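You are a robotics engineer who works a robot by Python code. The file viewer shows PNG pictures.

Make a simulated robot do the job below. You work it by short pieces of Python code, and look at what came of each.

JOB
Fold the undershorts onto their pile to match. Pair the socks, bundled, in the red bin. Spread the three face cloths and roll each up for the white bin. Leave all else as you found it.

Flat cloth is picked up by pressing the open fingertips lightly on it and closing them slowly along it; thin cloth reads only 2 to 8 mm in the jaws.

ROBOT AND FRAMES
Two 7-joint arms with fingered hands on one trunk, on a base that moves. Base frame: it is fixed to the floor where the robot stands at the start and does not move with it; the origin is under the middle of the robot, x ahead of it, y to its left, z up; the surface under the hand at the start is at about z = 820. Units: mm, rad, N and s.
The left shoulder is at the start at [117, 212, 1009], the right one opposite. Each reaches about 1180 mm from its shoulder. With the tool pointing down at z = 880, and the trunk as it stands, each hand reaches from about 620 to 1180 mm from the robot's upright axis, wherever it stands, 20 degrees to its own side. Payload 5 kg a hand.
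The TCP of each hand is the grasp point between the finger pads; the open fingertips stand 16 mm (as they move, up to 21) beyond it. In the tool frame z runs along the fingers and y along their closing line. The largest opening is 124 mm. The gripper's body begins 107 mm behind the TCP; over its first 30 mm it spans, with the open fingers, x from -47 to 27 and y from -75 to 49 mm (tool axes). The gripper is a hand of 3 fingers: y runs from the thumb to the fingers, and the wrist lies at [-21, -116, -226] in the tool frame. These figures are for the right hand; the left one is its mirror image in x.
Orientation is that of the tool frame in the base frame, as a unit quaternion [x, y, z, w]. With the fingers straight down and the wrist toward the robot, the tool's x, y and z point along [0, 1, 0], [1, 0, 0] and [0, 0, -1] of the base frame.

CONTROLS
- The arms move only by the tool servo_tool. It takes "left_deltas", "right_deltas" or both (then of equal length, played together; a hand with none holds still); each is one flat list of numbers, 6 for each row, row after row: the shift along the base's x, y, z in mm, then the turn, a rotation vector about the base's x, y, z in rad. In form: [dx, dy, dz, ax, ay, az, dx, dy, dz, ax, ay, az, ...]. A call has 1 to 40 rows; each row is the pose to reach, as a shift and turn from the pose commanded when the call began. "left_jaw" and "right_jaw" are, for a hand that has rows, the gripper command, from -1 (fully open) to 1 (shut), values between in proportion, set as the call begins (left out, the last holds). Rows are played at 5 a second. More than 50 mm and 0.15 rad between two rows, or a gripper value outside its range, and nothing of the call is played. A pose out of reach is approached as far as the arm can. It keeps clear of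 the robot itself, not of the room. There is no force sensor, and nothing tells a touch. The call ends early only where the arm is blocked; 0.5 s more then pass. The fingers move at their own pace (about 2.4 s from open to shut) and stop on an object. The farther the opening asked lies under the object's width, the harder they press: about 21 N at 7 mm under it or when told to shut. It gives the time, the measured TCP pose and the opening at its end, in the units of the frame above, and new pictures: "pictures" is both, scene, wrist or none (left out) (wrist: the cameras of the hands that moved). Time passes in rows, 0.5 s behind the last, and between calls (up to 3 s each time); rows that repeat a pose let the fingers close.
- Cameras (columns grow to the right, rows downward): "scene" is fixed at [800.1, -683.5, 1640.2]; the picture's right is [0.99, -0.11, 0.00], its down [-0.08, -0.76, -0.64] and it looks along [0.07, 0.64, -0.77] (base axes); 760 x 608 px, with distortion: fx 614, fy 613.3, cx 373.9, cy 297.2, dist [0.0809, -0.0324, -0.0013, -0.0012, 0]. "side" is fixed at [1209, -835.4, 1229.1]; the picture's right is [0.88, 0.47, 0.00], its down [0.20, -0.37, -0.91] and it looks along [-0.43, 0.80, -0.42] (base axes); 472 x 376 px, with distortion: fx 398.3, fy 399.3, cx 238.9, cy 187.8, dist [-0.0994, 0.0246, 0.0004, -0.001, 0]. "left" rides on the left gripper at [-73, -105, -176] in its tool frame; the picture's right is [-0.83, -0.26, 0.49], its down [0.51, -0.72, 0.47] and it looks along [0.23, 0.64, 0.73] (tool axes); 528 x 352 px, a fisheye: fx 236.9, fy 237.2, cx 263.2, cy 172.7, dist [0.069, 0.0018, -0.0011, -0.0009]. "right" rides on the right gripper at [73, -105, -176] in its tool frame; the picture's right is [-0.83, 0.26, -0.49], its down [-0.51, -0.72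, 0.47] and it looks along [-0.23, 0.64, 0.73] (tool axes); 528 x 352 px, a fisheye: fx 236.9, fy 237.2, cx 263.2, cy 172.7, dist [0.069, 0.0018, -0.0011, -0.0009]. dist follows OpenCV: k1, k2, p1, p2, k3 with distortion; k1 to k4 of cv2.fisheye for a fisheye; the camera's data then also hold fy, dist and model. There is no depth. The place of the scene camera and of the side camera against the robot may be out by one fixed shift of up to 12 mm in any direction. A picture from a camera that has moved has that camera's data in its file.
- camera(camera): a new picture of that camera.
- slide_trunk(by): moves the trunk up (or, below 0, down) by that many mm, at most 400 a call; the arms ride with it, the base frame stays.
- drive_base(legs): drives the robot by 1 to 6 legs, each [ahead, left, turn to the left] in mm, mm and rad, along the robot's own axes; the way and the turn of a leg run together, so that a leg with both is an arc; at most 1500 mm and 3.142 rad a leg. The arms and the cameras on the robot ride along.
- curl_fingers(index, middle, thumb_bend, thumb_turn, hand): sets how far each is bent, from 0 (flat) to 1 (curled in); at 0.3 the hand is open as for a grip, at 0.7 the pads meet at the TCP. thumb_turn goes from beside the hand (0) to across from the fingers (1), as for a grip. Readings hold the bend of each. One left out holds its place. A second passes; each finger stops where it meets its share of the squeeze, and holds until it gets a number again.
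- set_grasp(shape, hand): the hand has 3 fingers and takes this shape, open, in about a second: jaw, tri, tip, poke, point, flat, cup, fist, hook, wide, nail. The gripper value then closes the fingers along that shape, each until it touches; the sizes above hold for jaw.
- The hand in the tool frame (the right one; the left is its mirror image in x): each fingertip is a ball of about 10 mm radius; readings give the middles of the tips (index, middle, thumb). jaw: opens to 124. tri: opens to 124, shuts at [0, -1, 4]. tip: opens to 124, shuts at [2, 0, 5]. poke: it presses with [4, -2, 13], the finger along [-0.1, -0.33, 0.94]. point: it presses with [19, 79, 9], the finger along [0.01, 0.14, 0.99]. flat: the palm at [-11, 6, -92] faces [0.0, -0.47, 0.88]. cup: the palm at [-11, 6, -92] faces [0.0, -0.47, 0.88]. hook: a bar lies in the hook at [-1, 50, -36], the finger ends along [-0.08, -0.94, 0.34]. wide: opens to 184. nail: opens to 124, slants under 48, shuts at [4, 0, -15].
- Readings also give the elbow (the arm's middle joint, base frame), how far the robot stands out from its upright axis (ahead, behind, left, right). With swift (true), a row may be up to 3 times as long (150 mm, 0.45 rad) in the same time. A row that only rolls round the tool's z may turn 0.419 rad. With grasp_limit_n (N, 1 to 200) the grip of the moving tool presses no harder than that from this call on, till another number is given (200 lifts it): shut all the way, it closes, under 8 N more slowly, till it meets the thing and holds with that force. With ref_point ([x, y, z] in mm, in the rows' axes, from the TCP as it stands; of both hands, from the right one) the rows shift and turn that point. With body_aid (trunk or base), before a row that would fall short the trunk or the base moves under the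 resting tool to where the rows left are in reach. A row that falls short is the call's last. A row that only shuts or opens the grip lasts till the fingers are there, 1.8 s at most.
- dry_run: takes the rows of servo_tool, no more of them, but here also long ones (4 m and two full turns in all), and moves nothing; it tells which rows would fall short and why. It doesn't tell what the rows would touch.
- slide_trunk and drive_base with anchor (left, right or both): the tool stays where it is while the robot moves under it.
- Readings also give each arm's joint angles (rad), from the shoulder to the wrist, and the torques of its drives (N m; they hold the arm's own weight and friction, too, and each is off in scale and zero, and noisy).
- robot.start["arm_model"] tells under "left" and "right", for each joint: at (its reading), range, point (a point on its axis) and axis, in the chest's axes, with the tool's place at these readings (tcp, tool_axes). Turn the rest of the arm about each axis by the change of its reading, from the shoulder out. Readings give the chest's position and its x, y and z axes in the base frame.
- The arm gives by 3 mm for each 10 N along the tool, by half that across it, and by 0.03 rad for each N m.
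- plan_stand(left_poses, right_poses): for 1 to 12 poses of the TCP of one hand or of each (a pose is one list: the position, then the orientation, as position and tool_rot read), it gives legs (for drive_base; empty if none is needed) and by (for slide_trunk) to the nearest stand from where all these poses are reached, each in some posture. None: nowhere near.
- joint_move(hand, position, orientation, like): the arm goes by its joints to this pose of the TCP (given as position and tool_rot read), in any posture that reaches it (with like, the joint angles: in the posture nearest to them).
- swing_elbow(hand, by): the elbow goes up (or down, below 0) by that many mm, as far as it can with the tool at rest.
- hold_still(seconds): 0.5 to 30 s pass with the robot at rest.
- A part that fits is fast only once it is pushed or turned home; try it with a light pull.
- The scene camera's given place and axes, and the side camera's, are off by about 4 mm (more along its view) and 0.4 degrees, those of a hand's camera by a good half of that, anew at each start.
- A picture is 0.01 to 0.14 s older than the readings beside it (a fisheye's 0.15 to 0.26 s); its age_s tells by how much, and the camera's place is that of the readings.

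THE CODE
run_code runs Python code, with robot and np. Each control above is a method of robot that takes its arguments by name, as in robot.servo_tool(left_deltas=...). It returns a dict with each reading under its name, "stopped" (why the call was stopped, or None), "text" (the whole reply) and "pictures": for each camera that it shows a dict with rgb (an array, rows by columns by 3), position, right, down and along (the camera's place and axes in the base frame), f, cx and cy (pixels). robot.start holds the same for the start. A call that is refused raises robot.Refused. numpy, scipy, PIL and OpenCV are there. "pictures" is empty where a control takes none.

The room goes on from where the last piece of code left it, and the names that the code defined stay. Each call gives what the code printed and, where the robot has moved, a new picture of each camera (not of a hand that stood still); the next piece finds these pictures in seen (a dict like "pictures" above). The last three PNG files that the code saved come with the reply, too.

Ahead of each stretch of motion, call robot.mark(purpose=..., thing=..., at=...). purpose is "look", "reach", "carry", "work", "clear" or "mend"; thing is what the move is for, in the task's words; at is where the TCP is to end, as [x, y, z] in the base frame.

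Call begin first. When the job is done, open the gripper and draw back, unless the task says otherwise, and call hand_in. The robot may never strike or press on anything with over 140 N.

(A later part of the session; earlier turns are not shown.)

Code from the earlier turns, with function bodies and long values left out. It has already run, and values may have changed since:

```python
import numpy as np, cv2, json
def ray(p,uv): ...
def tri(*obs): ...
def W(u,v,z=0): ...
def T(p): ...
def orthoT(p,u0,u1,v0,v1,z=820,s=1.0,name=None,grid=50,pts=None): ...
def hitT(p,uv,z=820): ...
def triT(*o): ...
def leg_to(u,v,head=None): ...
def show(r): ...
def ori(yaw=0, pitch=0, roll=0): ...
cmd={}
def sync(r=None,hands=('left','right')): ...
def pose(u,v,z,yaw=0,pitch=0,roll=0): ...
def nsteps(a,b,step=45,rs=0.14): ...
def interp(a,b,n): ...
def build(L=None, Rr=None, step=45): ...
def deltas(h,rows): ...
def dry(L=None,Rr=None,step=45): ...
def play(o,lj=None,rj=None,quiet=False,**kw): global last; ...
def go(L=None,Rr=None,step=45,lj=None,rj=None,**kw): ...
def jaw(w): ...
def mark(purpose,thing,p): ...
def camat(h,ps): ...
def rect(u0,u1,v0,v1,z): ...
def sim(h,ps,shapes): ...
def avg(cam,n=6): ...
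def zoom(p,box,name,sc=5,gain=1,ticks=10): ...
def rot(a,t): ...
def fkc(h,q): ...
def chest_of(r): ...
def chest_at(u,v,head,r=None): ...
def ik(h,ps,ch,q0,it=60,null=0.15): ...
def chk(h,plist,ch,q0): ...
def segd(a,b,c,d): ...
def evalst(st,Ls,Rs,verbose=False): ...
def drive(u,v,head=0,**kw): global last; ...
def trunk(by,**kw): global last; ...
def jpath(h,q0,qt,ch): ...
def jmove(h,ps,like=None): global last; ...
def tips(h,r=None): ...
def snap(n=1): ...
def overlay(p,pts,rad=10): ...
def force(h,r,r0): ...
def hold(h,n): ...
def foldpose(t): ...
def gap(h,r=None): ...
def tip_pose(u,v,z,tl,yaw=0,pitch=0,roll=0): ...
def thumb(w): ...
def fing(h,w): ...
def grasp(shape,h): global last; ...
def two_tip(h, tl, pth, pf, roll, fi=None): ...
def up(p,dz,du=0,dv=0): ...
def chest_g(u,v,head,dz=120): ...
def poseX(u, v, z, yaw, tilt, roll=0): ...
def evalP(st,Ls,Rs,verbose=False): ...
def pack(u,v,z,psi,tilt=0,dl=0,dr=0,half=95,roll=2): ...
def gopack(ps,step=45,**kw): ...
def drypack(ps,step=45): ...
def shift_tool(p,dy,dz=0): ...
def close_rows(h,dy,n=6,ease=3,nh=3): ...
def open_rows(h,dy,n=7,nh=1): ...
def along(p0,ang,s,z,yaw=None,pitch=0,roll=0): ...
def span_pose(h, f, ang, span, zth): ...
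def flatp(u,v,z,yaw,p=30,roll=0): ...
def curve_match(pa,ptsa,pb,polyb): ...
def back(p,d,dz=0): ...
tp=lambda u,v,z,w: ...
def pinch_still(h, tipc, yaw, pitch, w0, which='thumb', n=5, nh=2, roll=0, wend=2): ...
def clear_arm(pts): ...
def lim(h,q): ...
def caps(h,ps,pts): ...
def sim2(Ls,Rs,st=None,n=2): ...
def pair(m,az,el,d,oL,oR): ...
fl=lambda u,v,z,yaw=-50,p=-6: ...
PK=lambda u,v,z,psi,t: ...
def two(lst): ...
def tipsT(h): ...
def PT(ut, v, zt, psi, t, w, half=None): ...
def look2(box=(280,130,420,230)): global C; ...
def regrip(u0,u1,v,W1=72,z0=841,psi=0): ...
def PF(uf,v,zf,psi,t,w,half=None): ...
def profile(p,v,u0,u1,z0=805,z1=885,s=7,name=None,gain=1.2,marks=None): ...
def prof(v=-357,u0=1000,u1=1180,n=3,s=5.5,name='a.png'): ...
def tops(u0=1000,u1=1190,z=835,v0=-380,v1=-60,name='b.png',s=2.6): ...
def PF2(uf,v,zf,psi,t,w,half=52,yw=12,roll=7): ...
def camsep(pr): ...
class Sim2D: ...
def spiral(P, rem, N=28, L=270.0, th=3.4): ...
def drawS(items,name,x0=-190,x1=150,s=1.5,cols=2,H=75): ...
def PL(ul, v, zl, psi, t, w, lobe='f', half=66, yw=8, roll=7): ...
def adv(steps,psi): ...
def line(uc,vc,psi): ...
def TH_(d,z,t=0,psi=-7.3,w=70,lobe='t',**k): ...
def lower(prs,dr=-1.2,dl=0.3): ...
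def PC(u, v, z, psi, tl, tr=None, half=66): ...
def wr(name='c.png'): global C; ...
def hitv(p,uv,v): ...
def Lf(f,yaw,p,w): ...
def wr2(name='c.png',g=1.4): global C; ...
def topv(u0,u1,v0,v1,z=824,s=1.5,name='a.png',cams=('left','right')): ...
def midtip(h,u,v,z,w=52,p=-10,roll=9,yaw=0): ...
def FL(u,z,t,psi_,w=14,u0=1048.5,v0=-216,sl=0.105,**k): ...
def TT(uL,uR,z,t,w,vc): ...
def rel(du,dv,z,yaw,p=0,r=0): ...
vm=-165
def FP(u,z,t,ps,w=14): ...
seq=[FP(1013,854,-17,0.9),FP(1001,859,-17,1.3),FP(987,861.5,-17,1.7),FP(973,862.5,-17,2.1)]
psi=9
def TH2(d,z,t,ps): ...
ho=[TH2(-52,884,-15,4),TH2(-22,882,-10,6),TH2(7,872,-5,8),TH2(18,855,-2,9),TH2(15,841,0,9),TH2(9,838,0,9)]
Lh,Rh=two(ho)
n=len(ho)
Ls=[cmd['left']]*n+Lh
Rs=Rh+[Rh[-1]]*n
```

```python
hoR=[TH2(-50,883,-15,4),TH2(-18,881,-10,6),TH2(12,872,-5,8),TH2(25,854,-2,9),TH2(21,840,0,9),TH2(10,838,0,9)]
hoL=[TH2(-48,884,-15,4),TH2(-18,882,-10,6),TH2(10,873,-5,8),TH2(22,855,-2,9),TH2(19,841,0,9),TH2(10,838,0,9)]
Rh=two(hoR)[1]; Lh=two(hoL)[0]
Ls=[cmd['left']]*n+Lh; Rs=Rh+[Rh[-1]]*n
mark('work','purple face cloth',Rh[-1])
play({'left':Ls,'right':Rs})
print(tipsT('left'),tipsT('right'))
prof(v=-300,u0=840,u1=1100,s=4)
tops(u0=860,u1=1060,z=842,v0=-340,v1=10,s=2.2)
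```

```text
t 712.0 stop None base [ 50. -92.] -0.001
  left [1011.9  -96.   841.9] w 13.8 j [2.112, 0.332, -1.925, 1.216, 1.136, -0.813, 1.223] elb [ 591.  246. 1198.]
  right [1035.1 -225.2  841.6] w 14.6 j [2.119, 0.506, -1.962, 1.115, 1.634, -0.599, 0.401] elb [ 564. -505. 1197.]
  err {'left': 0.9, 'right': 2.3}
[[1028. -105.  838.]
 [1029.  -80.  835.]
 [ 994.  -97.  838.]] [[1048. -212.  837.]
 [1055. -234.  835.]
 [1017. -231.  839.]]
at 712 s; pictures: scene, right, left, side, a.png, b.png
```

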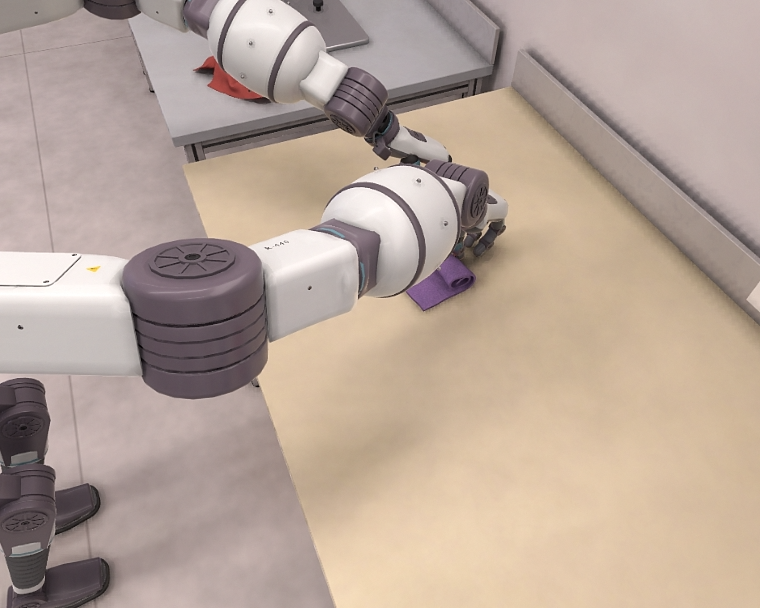

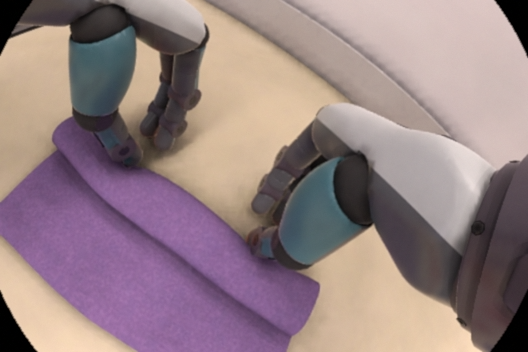

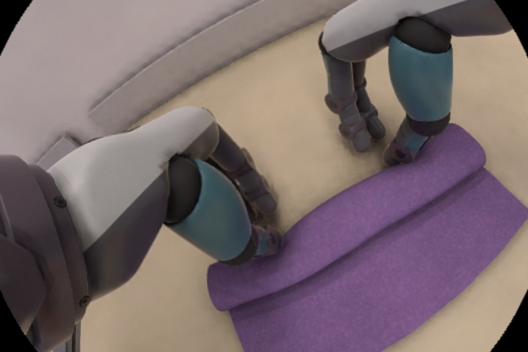

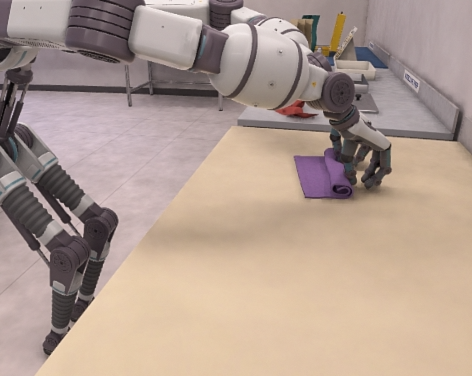

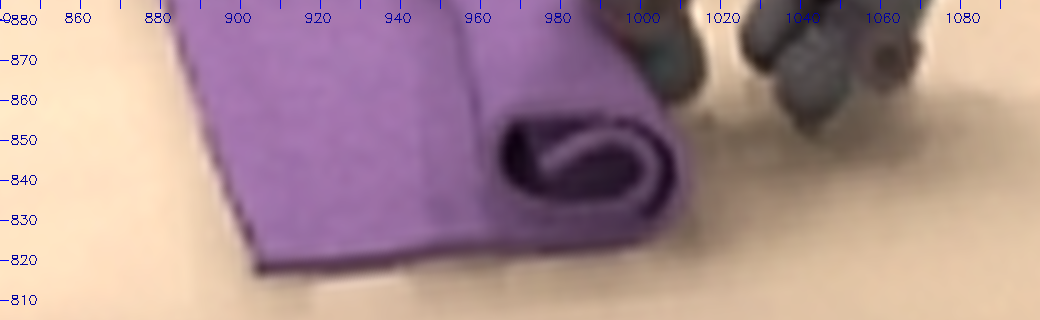

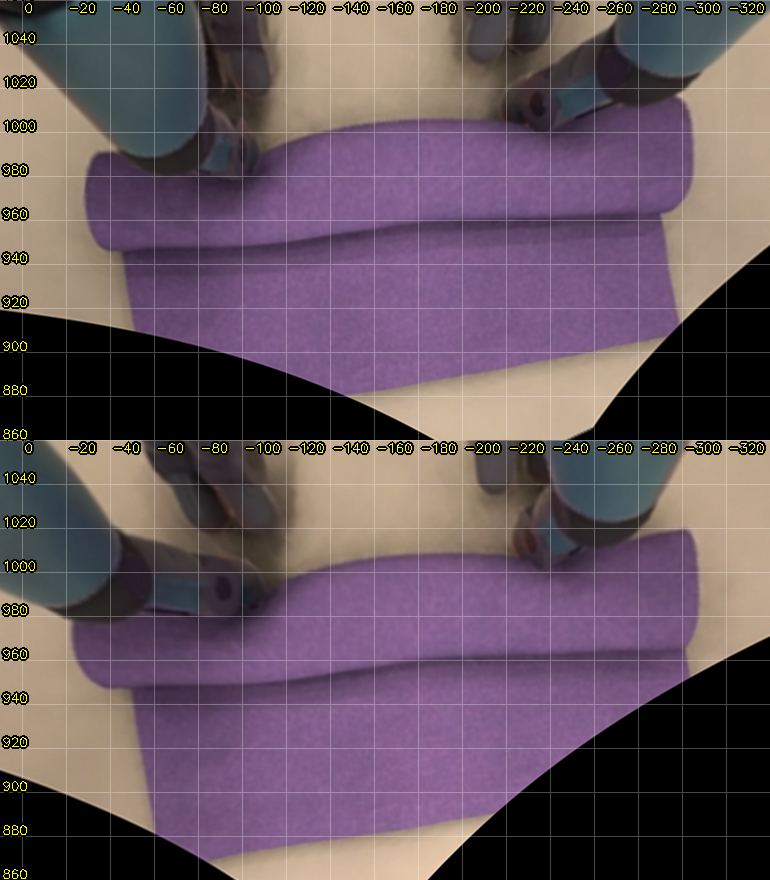

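```python
seq=[TH2(d,z,t,9) for d,z,t in [(4,842,-1),(-7,848.5,-3),(-21,854,-6),(-37,857.5,-10),(-52,859,-14)]]
Ls,Rs=two(seq)
mark('work','purple face cloth',Rs[-1])
play({'left':Ls,'right':Rs})
print(tipsT('left'),tipsT('right'))
prof(v=-305,u0=820,u1=1080,s=4)
tops(u0=830,u1=1030,z=842,v0=-345,v1=5,s=2.2)
```

```text
t 713.5 stop None base [ 50. -92.] -0.001
  left [ 950.1 -105.   857.3] w 14.1 j [2.131, 0.354, -1.871, 1.258, 1.41, -0.97, 1.086] elb [ 590.  256. 1209.]
  right [ 973.6 -236.1  859.2] w 14.6 j [2.164, 0.534, -1.953, 1.164, 1.778, -0.848, 0.351] elb [ 562. -514. 1221.]
  err {'left': 2.3, 'right': 1.4}
[[ 965. -114.  850.]
 [ 965.  -90.  846.]
 [ 932. -106.  858.]] [[ 985. -223.  851.]
 [ 991. -245.  848.]
 [ 956. -242.  861.]]
at 714 s; pictures: scene, right, left, side, a.png, b.png
```

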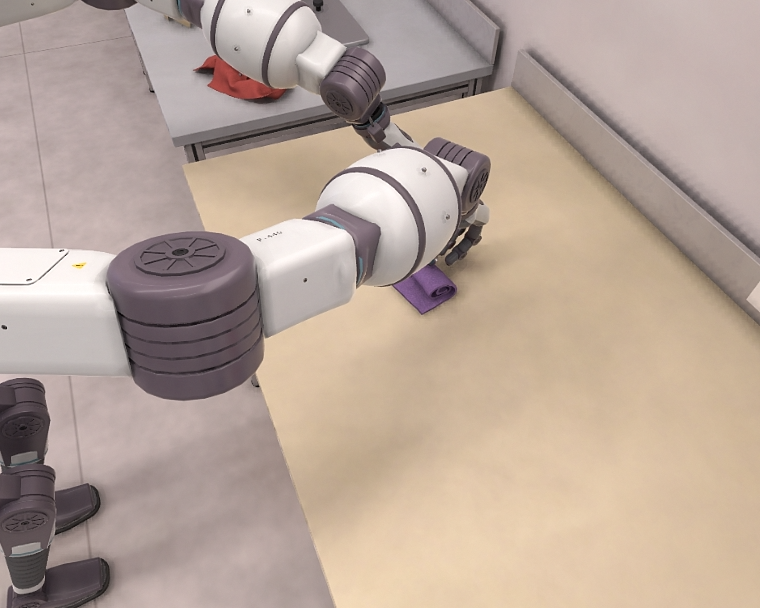

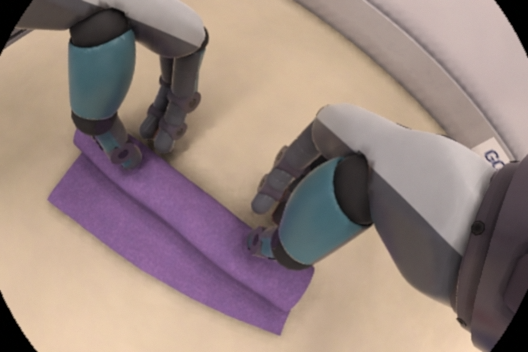

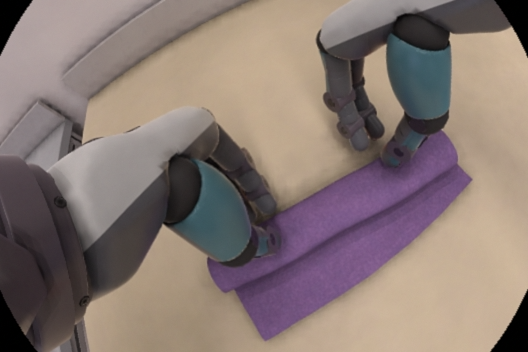

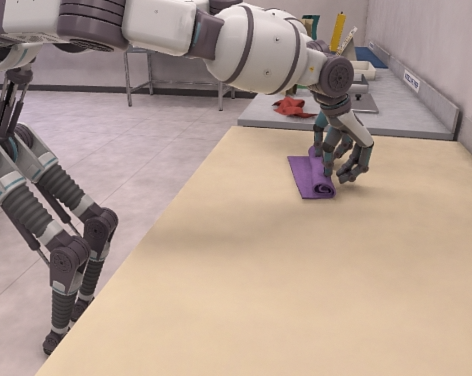

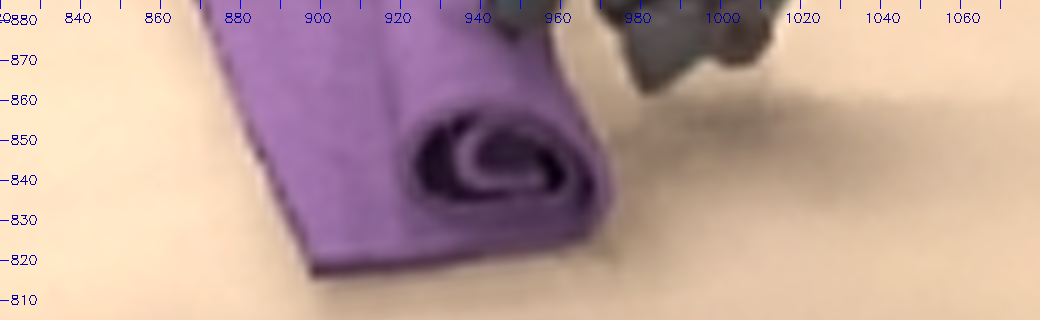

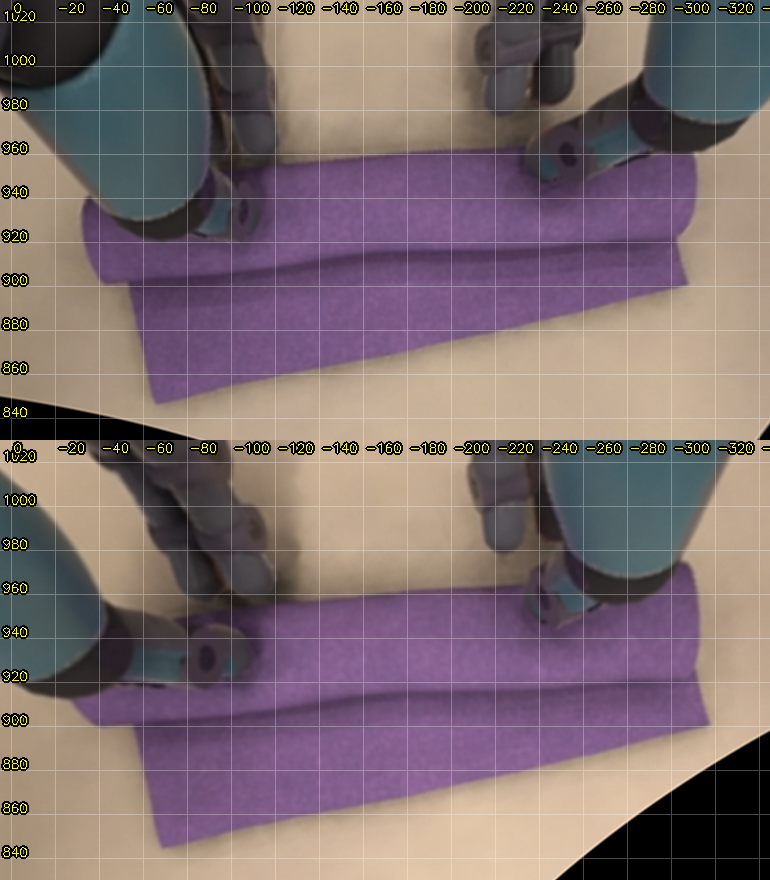

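```python
l0=cmd['left']; f0=T(l0[0]+l0[1].apply([0,17.5,5])); print(f0.round(1))
a=np.radians(10)
def LF(s,z,t,w=14,ps=10):
    r=PL(900,-170,850,ps,t,w)[0][1]
    return (W(f0[0]-s*np.cos(a),f0[1]-s*np.sin(a),z)-r.apply([0,w/2+10.5,5]),r)
Ls=[LF(11,849.5,-16),LF(21,853.5,-17),LF(33,857.5,-17),LF(46,860,-17),LF(59,860.5,-17)]
Rs=adv([(6,0.5),(11,1),(16,1.2),(21,1.2),(26,1.2)],10)['right']
sim2(Ls,Rs,n=1)
mark('work','purple face cloth',Ls[-1])
play({'left':Ls,'right':Rs})
print(tipsT('left'),tipsT('right'))
prof(v=-308,u0=800,u1=1060,s=4)
tops(u0=810,u1=1010,z=842,v0=-350,v1=0,s=2.2)
```

```text
[ 967.7 -106.6  849.4]
L e0 lim0.78 elb[ 586.  267. 1160.] clr224 | R e0 lim0.91 elb[ 550. -533. 1164.] clr223 | self 15 dist 132
L e0 lim0.79 elb[ 582.  271. 1138.] clr222 | R e0 lim0.94 elb[ 543. -538. 1136.] clr217 | self 15 dist 132
L e0 lim0.77 elb[ 578.  277. 1127.] clr219 | R e0 lim0.89 elb[ 539. -541. 1120.] clr210 | self 16 dist 133
L e0 lim0.75 elb[ 575.  283. 1121.] clr217 | R e0 lim0.87 elb[ 534. -544. 1109.] clr205 | self 17 dist 134
L e0 lim0.73 elb[ 572.  289. 1118.] clr216 | R e0 lim0.85 elb[ 531. -547. 1102.] clr201 | self 20 dist 136
t 715.0 stop None base [ 50. -92.] -0.001
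  left [ 893.1 -117.   869.4] w 14.2 j [2.169, 0.407, -1.876, 1.433, 1.403, -1.023, 1.22] elb [ 581.  280. 1225.]
  right [ 946.6 -240.4  858.3] w 14.6 j [2.187, 0.588, -1.969, 1.276, 1.73, -0.834, 0.421] elb [ 547. -540. 1226.]
  err {'left': 1.6, 'right': 1.4}
[[ 907. -126.  861.]
 [ 907. -101.  857.]
 [ 875. -119.  871.]] [[ 958. -227.  850.]
 [ 964. -249.  847.]
 [ 929. -246.  860.]]
at 715 s; pictures: scene, right, left, side, a.png, b.png
```

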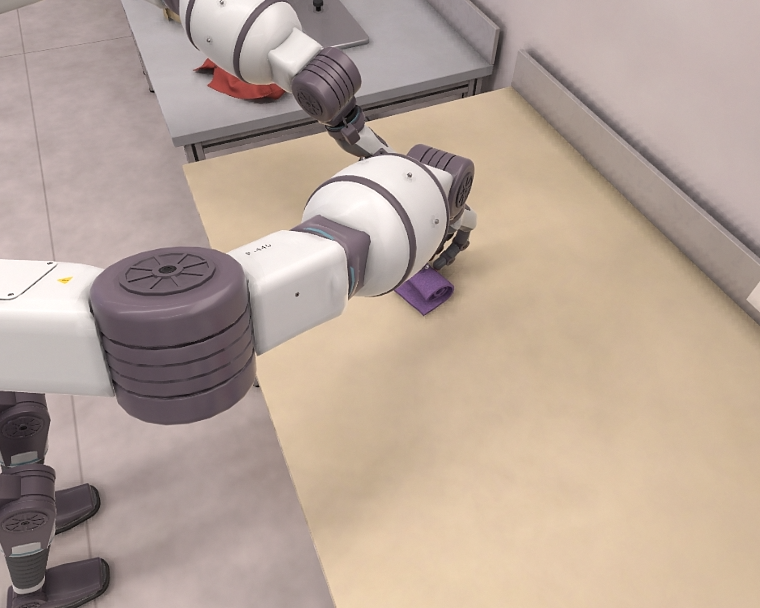

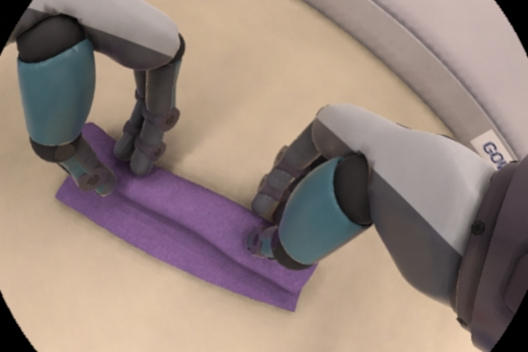

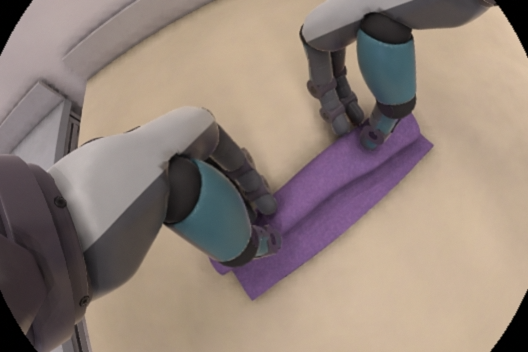

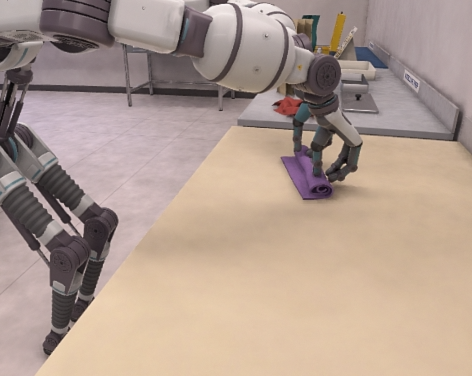

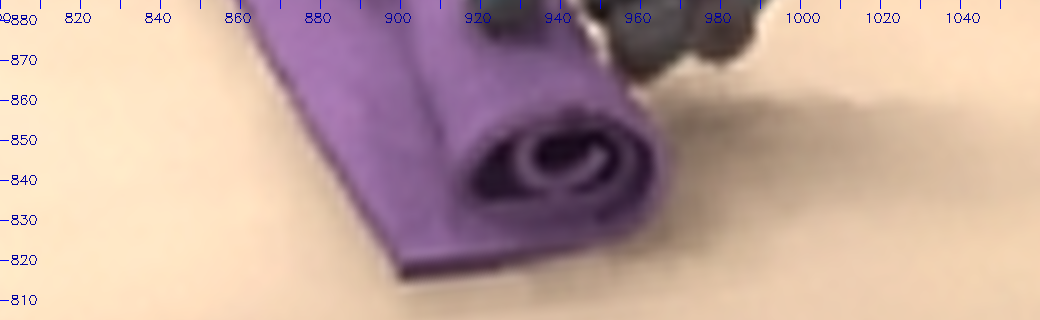

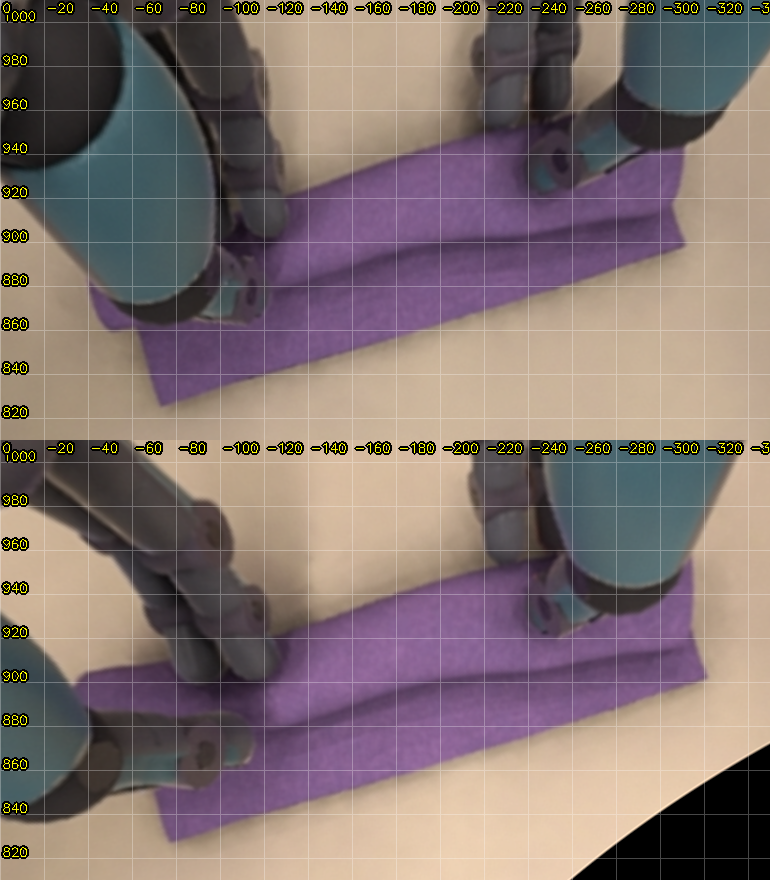

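```python
lnL=line(896,-110,13)
def LT(d,z,t,w=14,ps=13):
    r=PL(900,-170,850,ps,t,w)[0][1]; u,v=lnL(d)
    return (W(u,v,z)-r.apply(thumb(w)),r)
Ls=[LT(*x) for x in [(-18,884,-15),(10,883,-10),(36,872,-5),(45,855,-2),(42,841,0),(32,838.5,0),(26,842,-1),(15,848.5,-3),(1,854.5,-6),(-15,858.5,-10),(-30,860,-14)]]
Rs=[cmd['right']]*8+adv([(3,0),(7,0),(11,0)],13)['right']
sim2(Ls,Rs,n=1)
mark('work','purple face cloth',Ls[-1])
play({'left':Ls,'right':Rs})
print(tipsT('left'),tipsT('right'))
prof(v=-312,u0=790,u1=1050,s=4)
tops(u0=790,u1=1000,z=842,v0=-355,v1=-5,s=2.2)
```

```text
L e0 lim0.84 elb[ 577.  295. 1178.] clr246 | R e0 lim0.91 elb[ 539. -552. 1166.] clr223 | self 24 dist 140
L e0 lim0.81 elb[ 576.  293. 1149.] clr235 | R e0 lim0.94 elb[ 535. -552. 1136.] clr217 | self 20 dist 139
L e0 lim0.82 elb[ 574.  289. 1124.] clr214 | R e0 lim0.89 elb[ 533. -550. 1119.] clr210 | self 17 dist 142
L e0 lim0.83 elb[ 569.  288. 1101.] clr192 | R e0 lim0.87 elb[ 532. -549. 1109.] clr204 | self 20 dist 144
L e0 lim0.83 elb[ 564.  289. 1081.] clr174 | R e0 lim0.85 elb[ 531. -548. 1102.] clr201 | self 27 dist 143
L e0 lim0.80 elb[ 560.  292. 1072.] clr168 | R e0 lim0.84 elb[ 530. -547. 1097.] clr199 | self 31 dist 141
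L e0 lim0.78 elb[ 559.  292. 1069.] clr169 | R e0 lim0.83 elb[ 530. -546. 1094.] clr197 | self 29 dist 140
L e0 lim0.75 elb[ 559.  294. 1071.] clr175 | R e0 lim0.82 elb[ 530. -545. 1092.] clr196 | self 27 dist 138
L e0 lim0.73 elb[ 560.  295. 1077.] clr182 | R e0 lim0.82 elb[ 528. -548. 1091.] clr195 | self 24 dist 137
L e0 lim0.70 elb[ 562.  296. 1084.] clr190 | R e0 lim0.82 elb[ 525. -551. 1089.] clr195 | self 22 dist 137
L e0 lim0.69 elb[ 564.  297. 1092.] clr196 | R e0 lim0.82 elb[ 523. -554. 1089.] clr194 | self 21 dist 138
t 717.7 stop None base [ 50. -92.] -0.001
  left [ 884.7 -115.1  858.6] w 14.2 j [2.183, 0.417, -1.922, 1.506, 1.299, -1.0, 1.374] elb [ 582.  285. 1230.]
  right [ 937.5 -242.7  861.1] w 14.6 j [2.196, 0.609, -1.976, 1.316, 1.714, -0.831, 0.443] elb [ 542. -547. 1227.]
  err {'left': 1.3, 'right': 2.0}
[[ 900. -123.  851.]
 [ 899.  -99.  847.]
 [ 866. -118.  859.]] [[ 949. -229.  853.]
 [ 955. -252.  850.]
 [ 920. -248.  863.]]
at 718 s; pictures: scene, right, left, side, a.png, b.png
```

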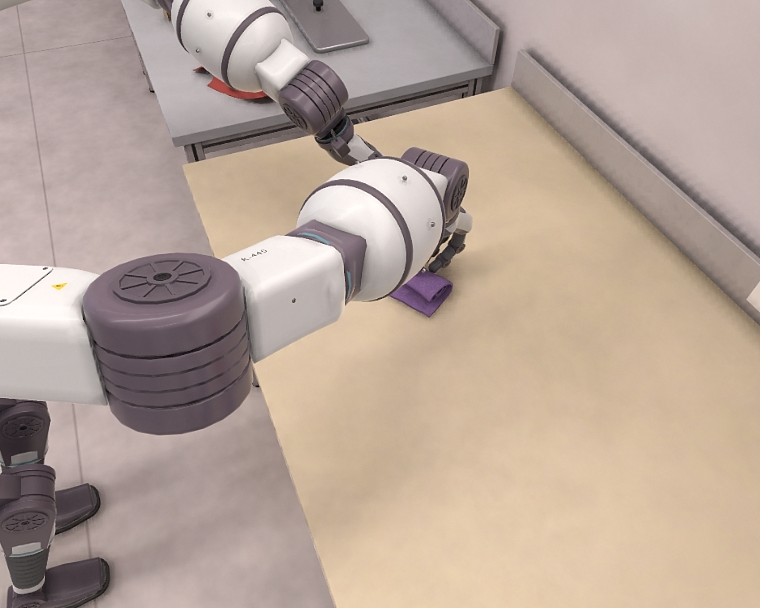

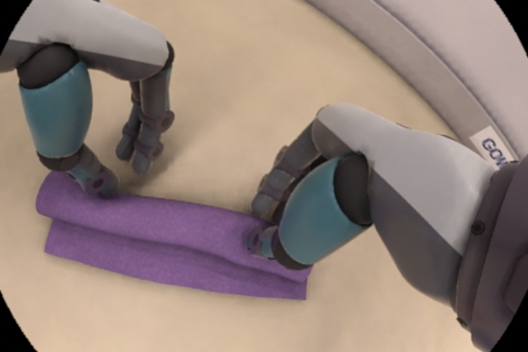

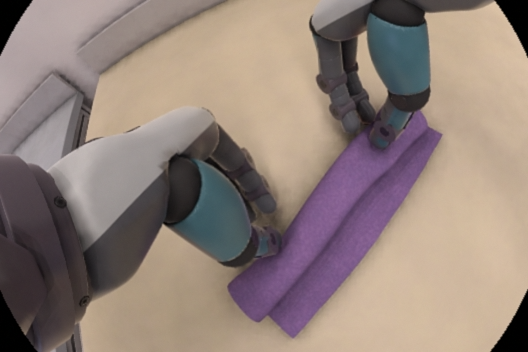

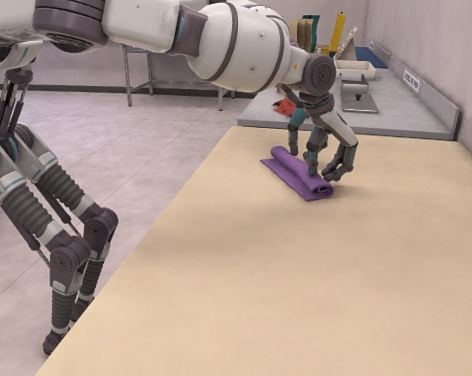

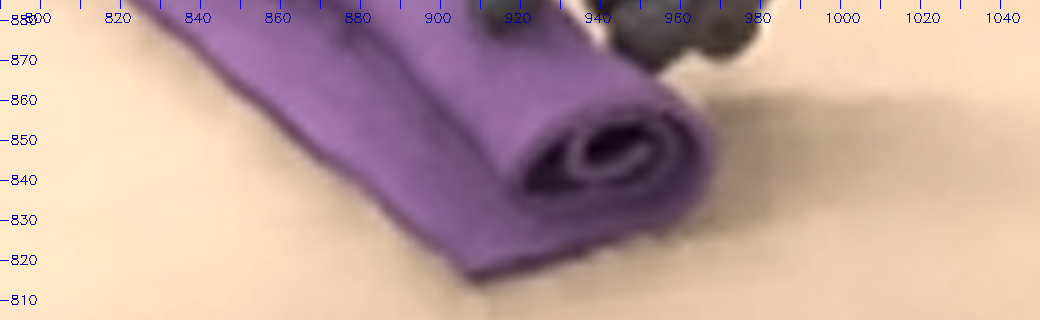

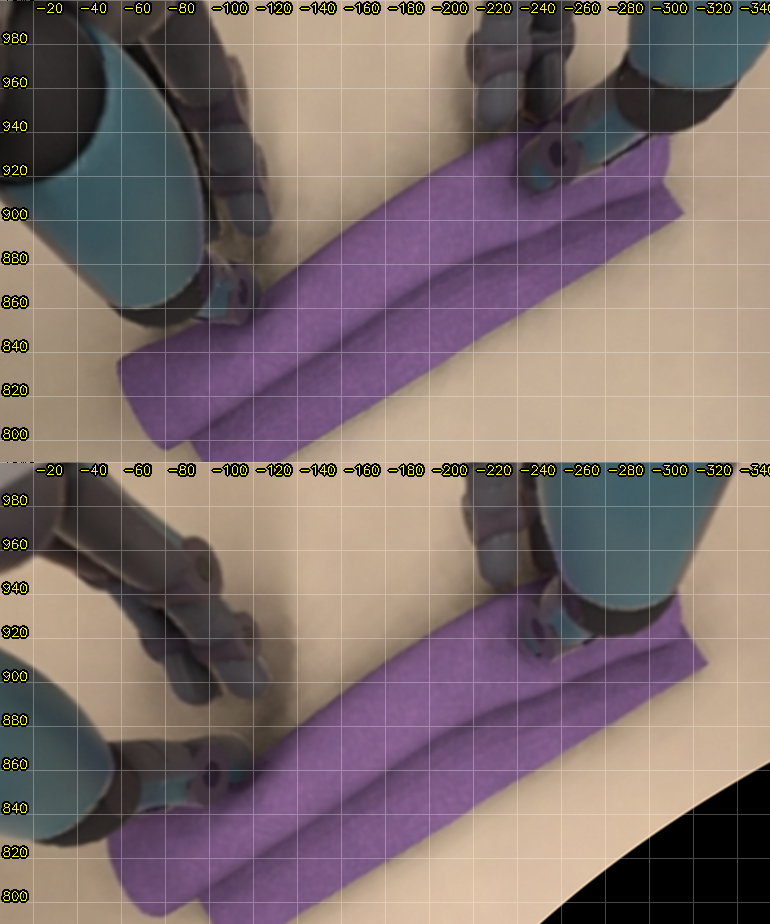

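```python
tl0=T(cmd['left'][0]+cmd['left'][1].apply(thumb(14))); tr0=T(cmd['right'][0]+cmd['right'][1].apply(thumb(14))); print(tl0.round(1),tr0.round(1))
a=np.radians(29)
def HT(k,t0,s,z,t,w,ps):
    r=PL(900,-170,850,ps,t,w)[k][1]
    return (W(t0[0]-s*np.cos(a),t0[1]-s*np.sin(a),z)-r.apply(thumb(w)),r)
Ls=[HT(0,tl0,*x) for x in [(7,862.5,-16,23,18),(16,865,-18,33,23),(27,866.5,-20,42,27),(39,866.5,-21,42,29),(52,864,-21,42,29),(62,858,-17,42,29),(68,850,-11,42,29)]]
Rs=[HT(1,tr0,*x) for x in [(7,861,-16,23,15),(15,861,-18,33,21),(24,860.5,-19,42,26),(32,859,-18,42,29),(39,856,-16,42,29),(44,852,-13,42,29),(47,849,-10,42,29)]]
sim2(Ls,Rs,n=1)
print([T(p[0]+p[1].apply([0,31.5,5])).round(0) for p in Ls]); print([T(p[0]+p[1].apply([0,31.5,5])).round(0) for p in Rs])
```

```text
[ 866.8 -116.7  860. ] [ 918.  -248.4  860.2]
L e0 lim0.82 elb[ 577.  295. 1169.] clr225 | R e0 lim0.92 elb[ 539. -552. 1163.] clr224 | self 19 dist 137
L e0 lim0.73 elb[ 575.  294. 1144.] clr222 | R e0 lim0.85 elb[ 541. -541. 1133.] clr216 | self 18 dist 135
L e0 lim0.68 elb[ 574.  293. 1132.] clr218 | R e0 lim0.79 elb[ 542. -535. 1118.] clr208 | self 18 dist 133
L e0 lim0.65 elb[ 573.  294. 1128.] clr216 | R e0 lim0.78 elb[ 535. -542. 1107.] clr202 | self 21 dist 133
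L e0 lim0.65 elb[ 572.  294. 1125.] clr213 | R e0 lim0.80 elb[ 525. -555. 1098.] clr196 | self 21 dist 132
L e0 lim0.63 elb[ 572.  294. 1124.] clr210 | R e0 lim0.84 elb[ 513. -569. 1088.] clr188 | self 18 dist 132
L e0 lim0.60 elb[ 572.  292. 1121.] clr202 | R e0 lim0.88 elb[ 502. -580. 1079.] clr182 | self 16 dist 132
[array([ 912., -112.,  847.]), array([ 907., -110.,  846.]), array([ 900., -111.,  844.]), array([ 888., -115.,  843.]), array([ 877., -121.,  840.]), array([ 870., -125.,  839.]), array([ 866., -128.,  837.])]
[array([ 960., -231.,  845.]), array([ 954., -228.,  842.]), array([ 947., -226.,  839.]), array([ 938., -227.,  838.]), array([ 933., -230.,  838.]), array([ 929., -232.,  837.]), array([ 927., -233.,  837.])]
at 718 s; pictures: none, as the robot has not moved
```

```python
mark('work','purple face cloth',Rs[-1])
play({'left':Ls,'right':Rs},jaw(42),jaw(42))
print(tipsT('left'),tipsT('right'))
prof(v=-312,u0=790,u1=1050,s=4)
tops(u0=750,u1=980,z=842,v0=-365,v1=-25,s=2.2)
```

```text
t 720.4 stop None base [ 50. -92.] -0.001
  left [ 836.9 -138.3  847.8] w 41.0 j [2.201, 0.38, -1.967, 1.667, 1.133, -1.15, 1.88] elb [ 585.  271. 1238.]
  right [ 904.9 -250.6  847.2] w 41.8 j [2.126, 0.688, -1.888, 1.381, 1.796, -0.808, 0.016] elb [ 523. -578. 1207.]
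  err {'left': 1.0, 'right': 2.0}
[[ 868. -136.  838.]
 [ 859. -113.  835.]
 [ 807. -151.  850.]] [[ 922. -225.  839.]
 [ 937. -245.  834.]
 [ 879. -270.  850.]]
at 720 s; pictures: scene, right, left, side, a.png, b.png
```

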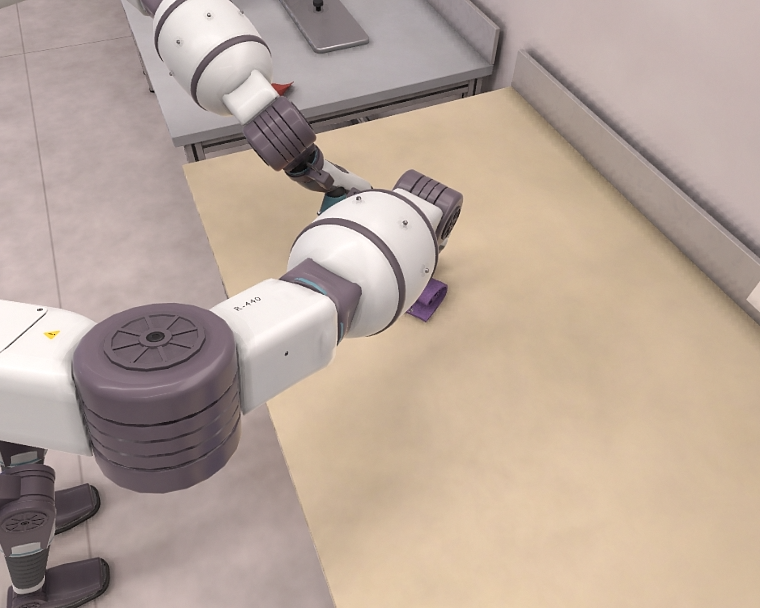

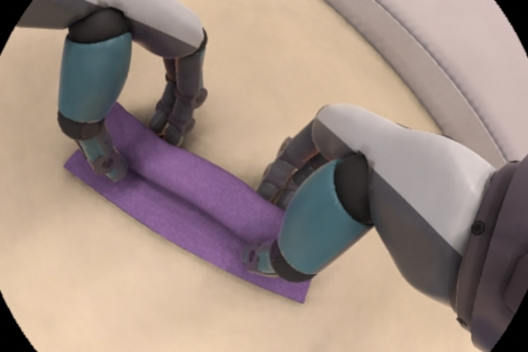

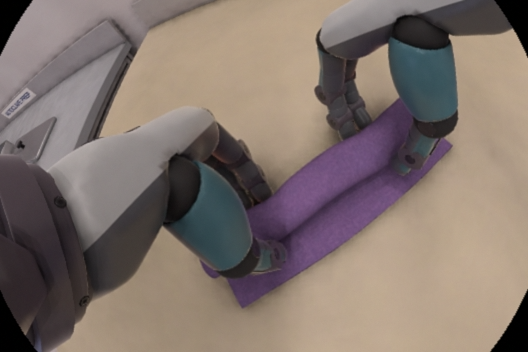

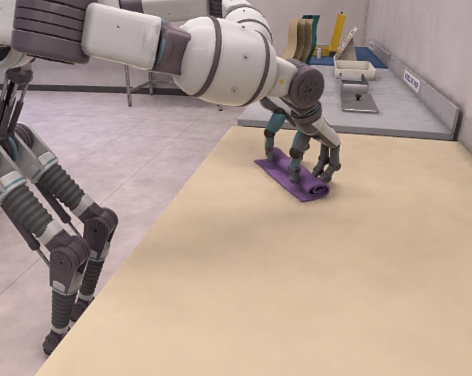

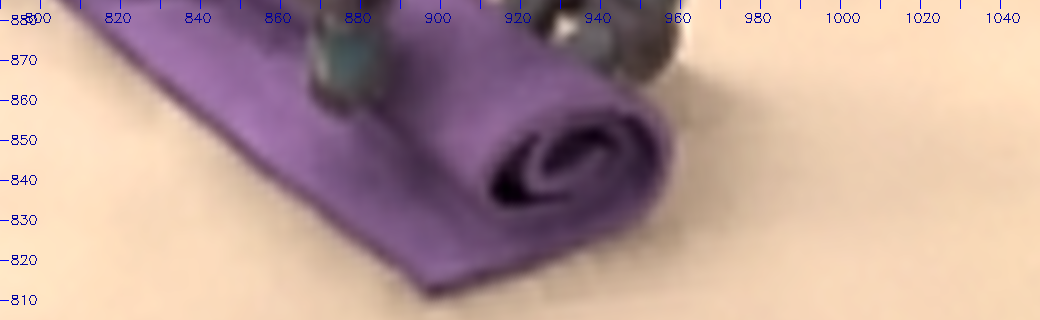

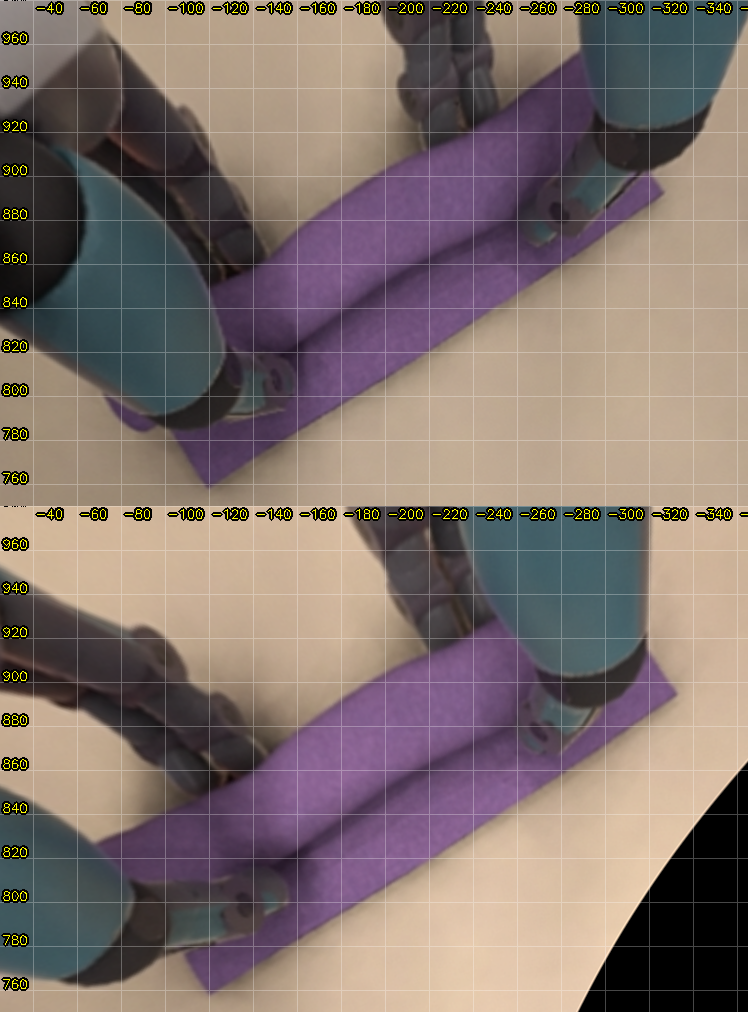

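```python
fl0=T(cmd['left'][0]+cmd['left'][1].apply([0,31.5,5])); fr0=T(cmd['right'][0]+cmd['right'][1].apply([0,31.5,5])); print(fl0.round(1),fr0.round(1))
a=np.radians(31)
def HF_(k,f0,s,z,t,w=42,ps=30):
    r=PL(900,-170,850,ps,t,w)[k][1]
    return (W(f0[0]-s*np.cos(a),f0[1]-s*np.sin(a),z)-r.apply([0,w/2+10.5,5]),r)
st=[(4,841.5,-9),(12,848.5,-8),(25,855.5,-8),(41,859.5,-8),(57,861,-8)]
Ls=[HF_(0,fl0,s,z+1.0*(s>20),t) for s,z,t in st]; Rs=[HF_(1,fr0,*x) for x in st]
sim2(Ls,Rs,n=1)
mark('work','purple face cloth',Rs[-1])
play({'left':Ls,'right':Rs})
print(tipsT('left'),tipsT('right'))
prof(v=-330,u0=760,u1=1020,s=4)
tops(u0=720,u1=950,z=842,v0=-385,v1=-45,s=2.2)
```

```text
[ 865.9 -127.5  836.9] [ 926.9 -233.1  837. ]
L e0 lim0.67 elb[ 582.  285. 1172.] clr210 | R e0 lim0.96 elb[ 508. -593. 1150.] clr210 | self 16 dist 132
L e0 lim0.60 elb[ 579.  286. 1149.] clr214 | R e0 lim1.01 elb[ 495. -603. 1125.] clr208 | self 16 dist 132
L e0 lim0.55 elb[ 579.  285. 1143.] clr219 | R e0 lim0.96 elb[ 484. -612. 1111.] clr205 | self 16 dist 132
L e0 lim0.53 elb[ 580.  282. 1143.] clr222 | R e0 lim0.93 elb[ 472. -623. 1102.] clr203 | self 16 dist 132
L e0 lim0.51 elb[ 581.  278. 1145.] clr223 | R e0 lim0.91 elb[ 460. -633. 1096.] clr200 | self 16 dist 132
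t 722.0 stop None base [ 50. -92.] -0.001
  left [ 788.7 -166.   870.7] w 41.0 j [2.255, 0.342, -1.972, 1.799, 1.089, -1.253, 2.044] elb [ 591.  253. 1261.]
  right [ 855.6 -280.7  869.8] w 41.9 j [2.187, 0.831, -1.913, 1.574, 1.747, -0.778, 0.058] elb [ 480. -629. 1220.]
  err {'left': 1.7, 'right': 1.7}
[[ 820. -163.  863.]
 [ 811. -140.  860.]
 [ 759. -179.  871.]] [[ 873. -255.  862.]
 [ 888. -275.  858.]
 [ 830. -300.  871.]]
at 722 s; pictures: scene, right, left, side, a.png, b.png
```

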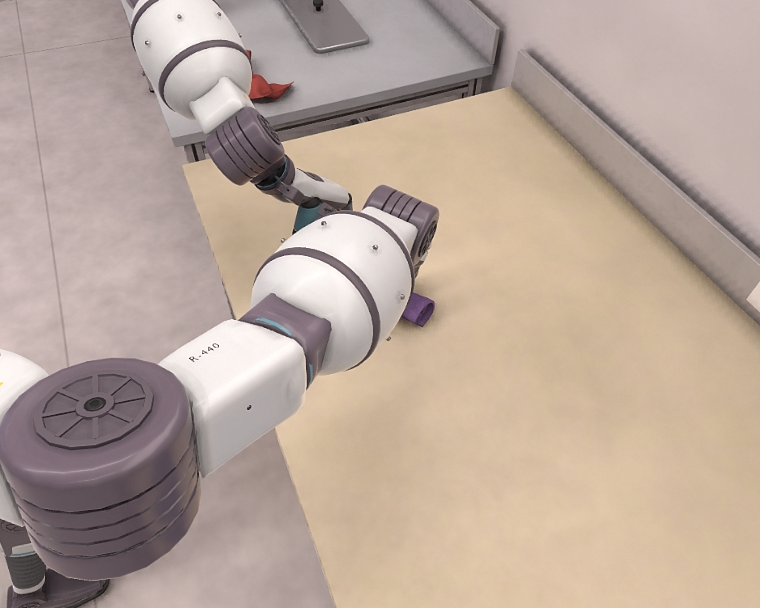

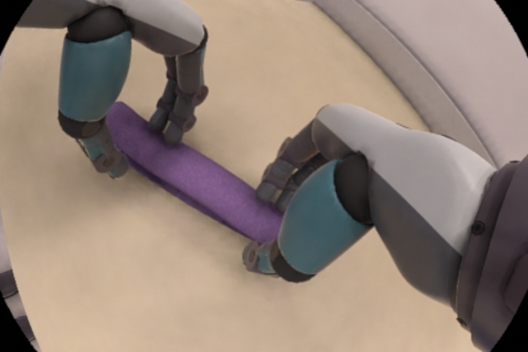

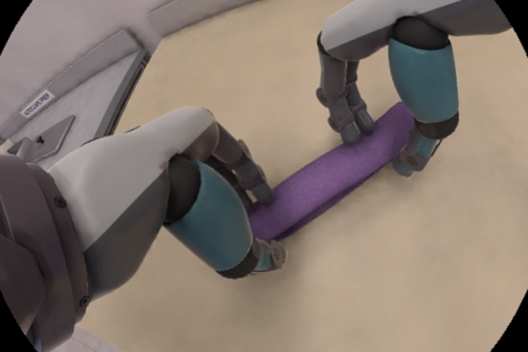

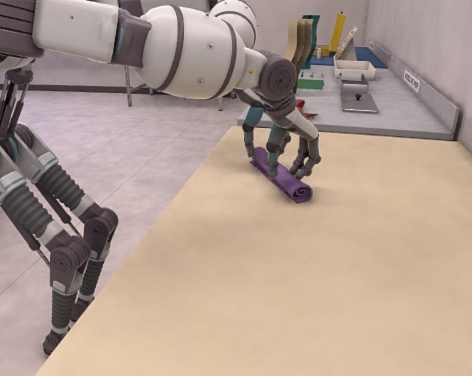

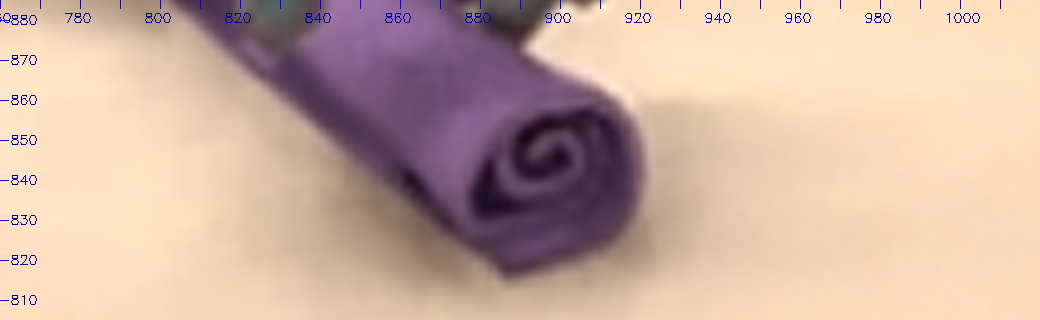

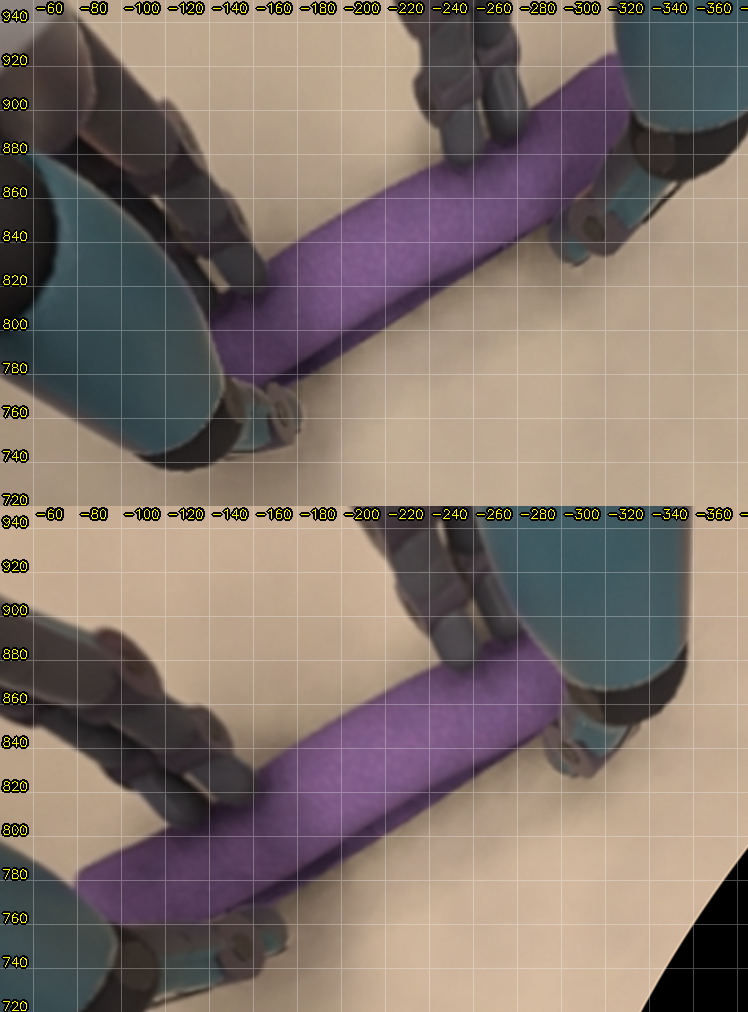

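```python
fl0=T(cmd['left'][0]+cmd['left'][1].apply([0,31.5,5])); fr0=T(cmd['right'][0]+cmd['right'][1].apply([0,31.5,5])); print(fl0.round(1),fr0.round(1))
# s = travel toward me from the present finger position; roll centre expected at s=28 after the first two rows
p1=[(10,1.3,-9,50),(20,1.8,-10,52)]
p2=[(8,868,-13),(-6,857,-15),(-9,843,-15),(-4,838,-12)]
La=[HF_(0,fl0,s,fl0[2]+dz,t,w) for s,dz,t,w in p1]; Ra=[HF_(1,fr0,s,fr0[2]+dz,t,w) for s,dz,t,w in p1]
Lb=[HF_(0,fl0,s,z,t,52) for s,z,t in p2]; Rb=[HF_(1,fr0,s,z,t,52) for s,z,t in p2]
Ls=La+[La[-1]]*4+Lb; Rs=Ra+Rb+[Rb[-1]]*4
sim2(Ls,Rs,n=1)
mark('reach','purple face cloth',Rs[-1])
play({'left':Ls,'right':Rs},jaw(52),jaw(52))
print(tipsT('left'),tipsT('right'))
prof(v=-335,u0=760,u1=1020,s=4)
tops(u0=720,u1=950,z=842,v0=-385,v1=-45,s=2.2)
```

```text
[ 817.  -156.9  862. ] [ 878.1 -262.5  861. ]
L e0 lim0.59 elb[ 587.  270. 1191.] clr232 | R e0 lim0.91 elb[ 463. -647. 1165.] clr230 | self 17 dist 133
L e0 lim0.54 elb[ 586.  272. 1168.] clr234 | R e0 lim0.89 elb[ 454. -651. 1138.] clr224 | self 17 dist 133
L e0 lim0.52 elb[ 585.  273. 1160.] clr232 | R e0 lim0.87 elb[ 471. -633. 1127.] clr224 | self 22 dist 134
L e0 lim0.52 elb[ 584.  273. 1157.] clr231 | R e0 lim0.82 elb[ 485. -614. 1114.] clr213 | self 32 dist 136
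L e0 lim0.51 elb[ 584.  273. 1156.] clr231 | R e0 lim0.82 elb[ 486. -609. 1102.] clr200 | self 34 dist 137
L e0 lim0.51 elb[ 584.  273. 1155.] clr230 | R e0 lim0.86 elb[ 472. -621. 1090.] clr190 | self 28 dist 137
L e0 lim0.54 elb[ 582.  281. 1156.] clr238 | R e0 lim0.85 elb[ 471. -620. 1086.] clr188 | self 26 dist 137
L e0 lim0.57 elb[ 579.  286. 1147.] clr229 | R e0 lim0.85 elb[ 471. -620. 1084.] clr186 | self 23 dist 135
L e0 lim0.58 elb[ 578.  286. 1136.] clr216 | R e0 lim0.84 elb[ 470. -619. 1082.] clr185 | self 21 dist 134
L e0 lim0.56 elb[ 578.  282. 1131.] clr208 | R e0 lim0.84 elb[ 470. -619. 1080.] clr185 | self 17 dist 133
t 724.6 stop None base [ 50. -92.] -0.001
  left [ 787.  -166.8  850. ] w 50.1 j [2.213, 0.356, -1.958, 1.766, 1.126, -1.211, 2.0] elb [ 587.  259. 1243.]
  right [ 855.4 -281.3  849.3] w 50.4 j [2.164, 0.787, -1.918, 1.517, 1.777, -0.836, 0.042] elb [ 492. -614. 1214.]
  err {'left': 1.0, 'right': 1.7}
[[ 822. -162.  839.]
 [ 813. -139.  835.]
 [ 753. -182.  854.]] [[ 876. -253.  839.]
 [ 892. -273.  834.]
 [ 828. -303.  853.]]
at 725 s; pictures: scene, right, left, side, a.png, b.png
```

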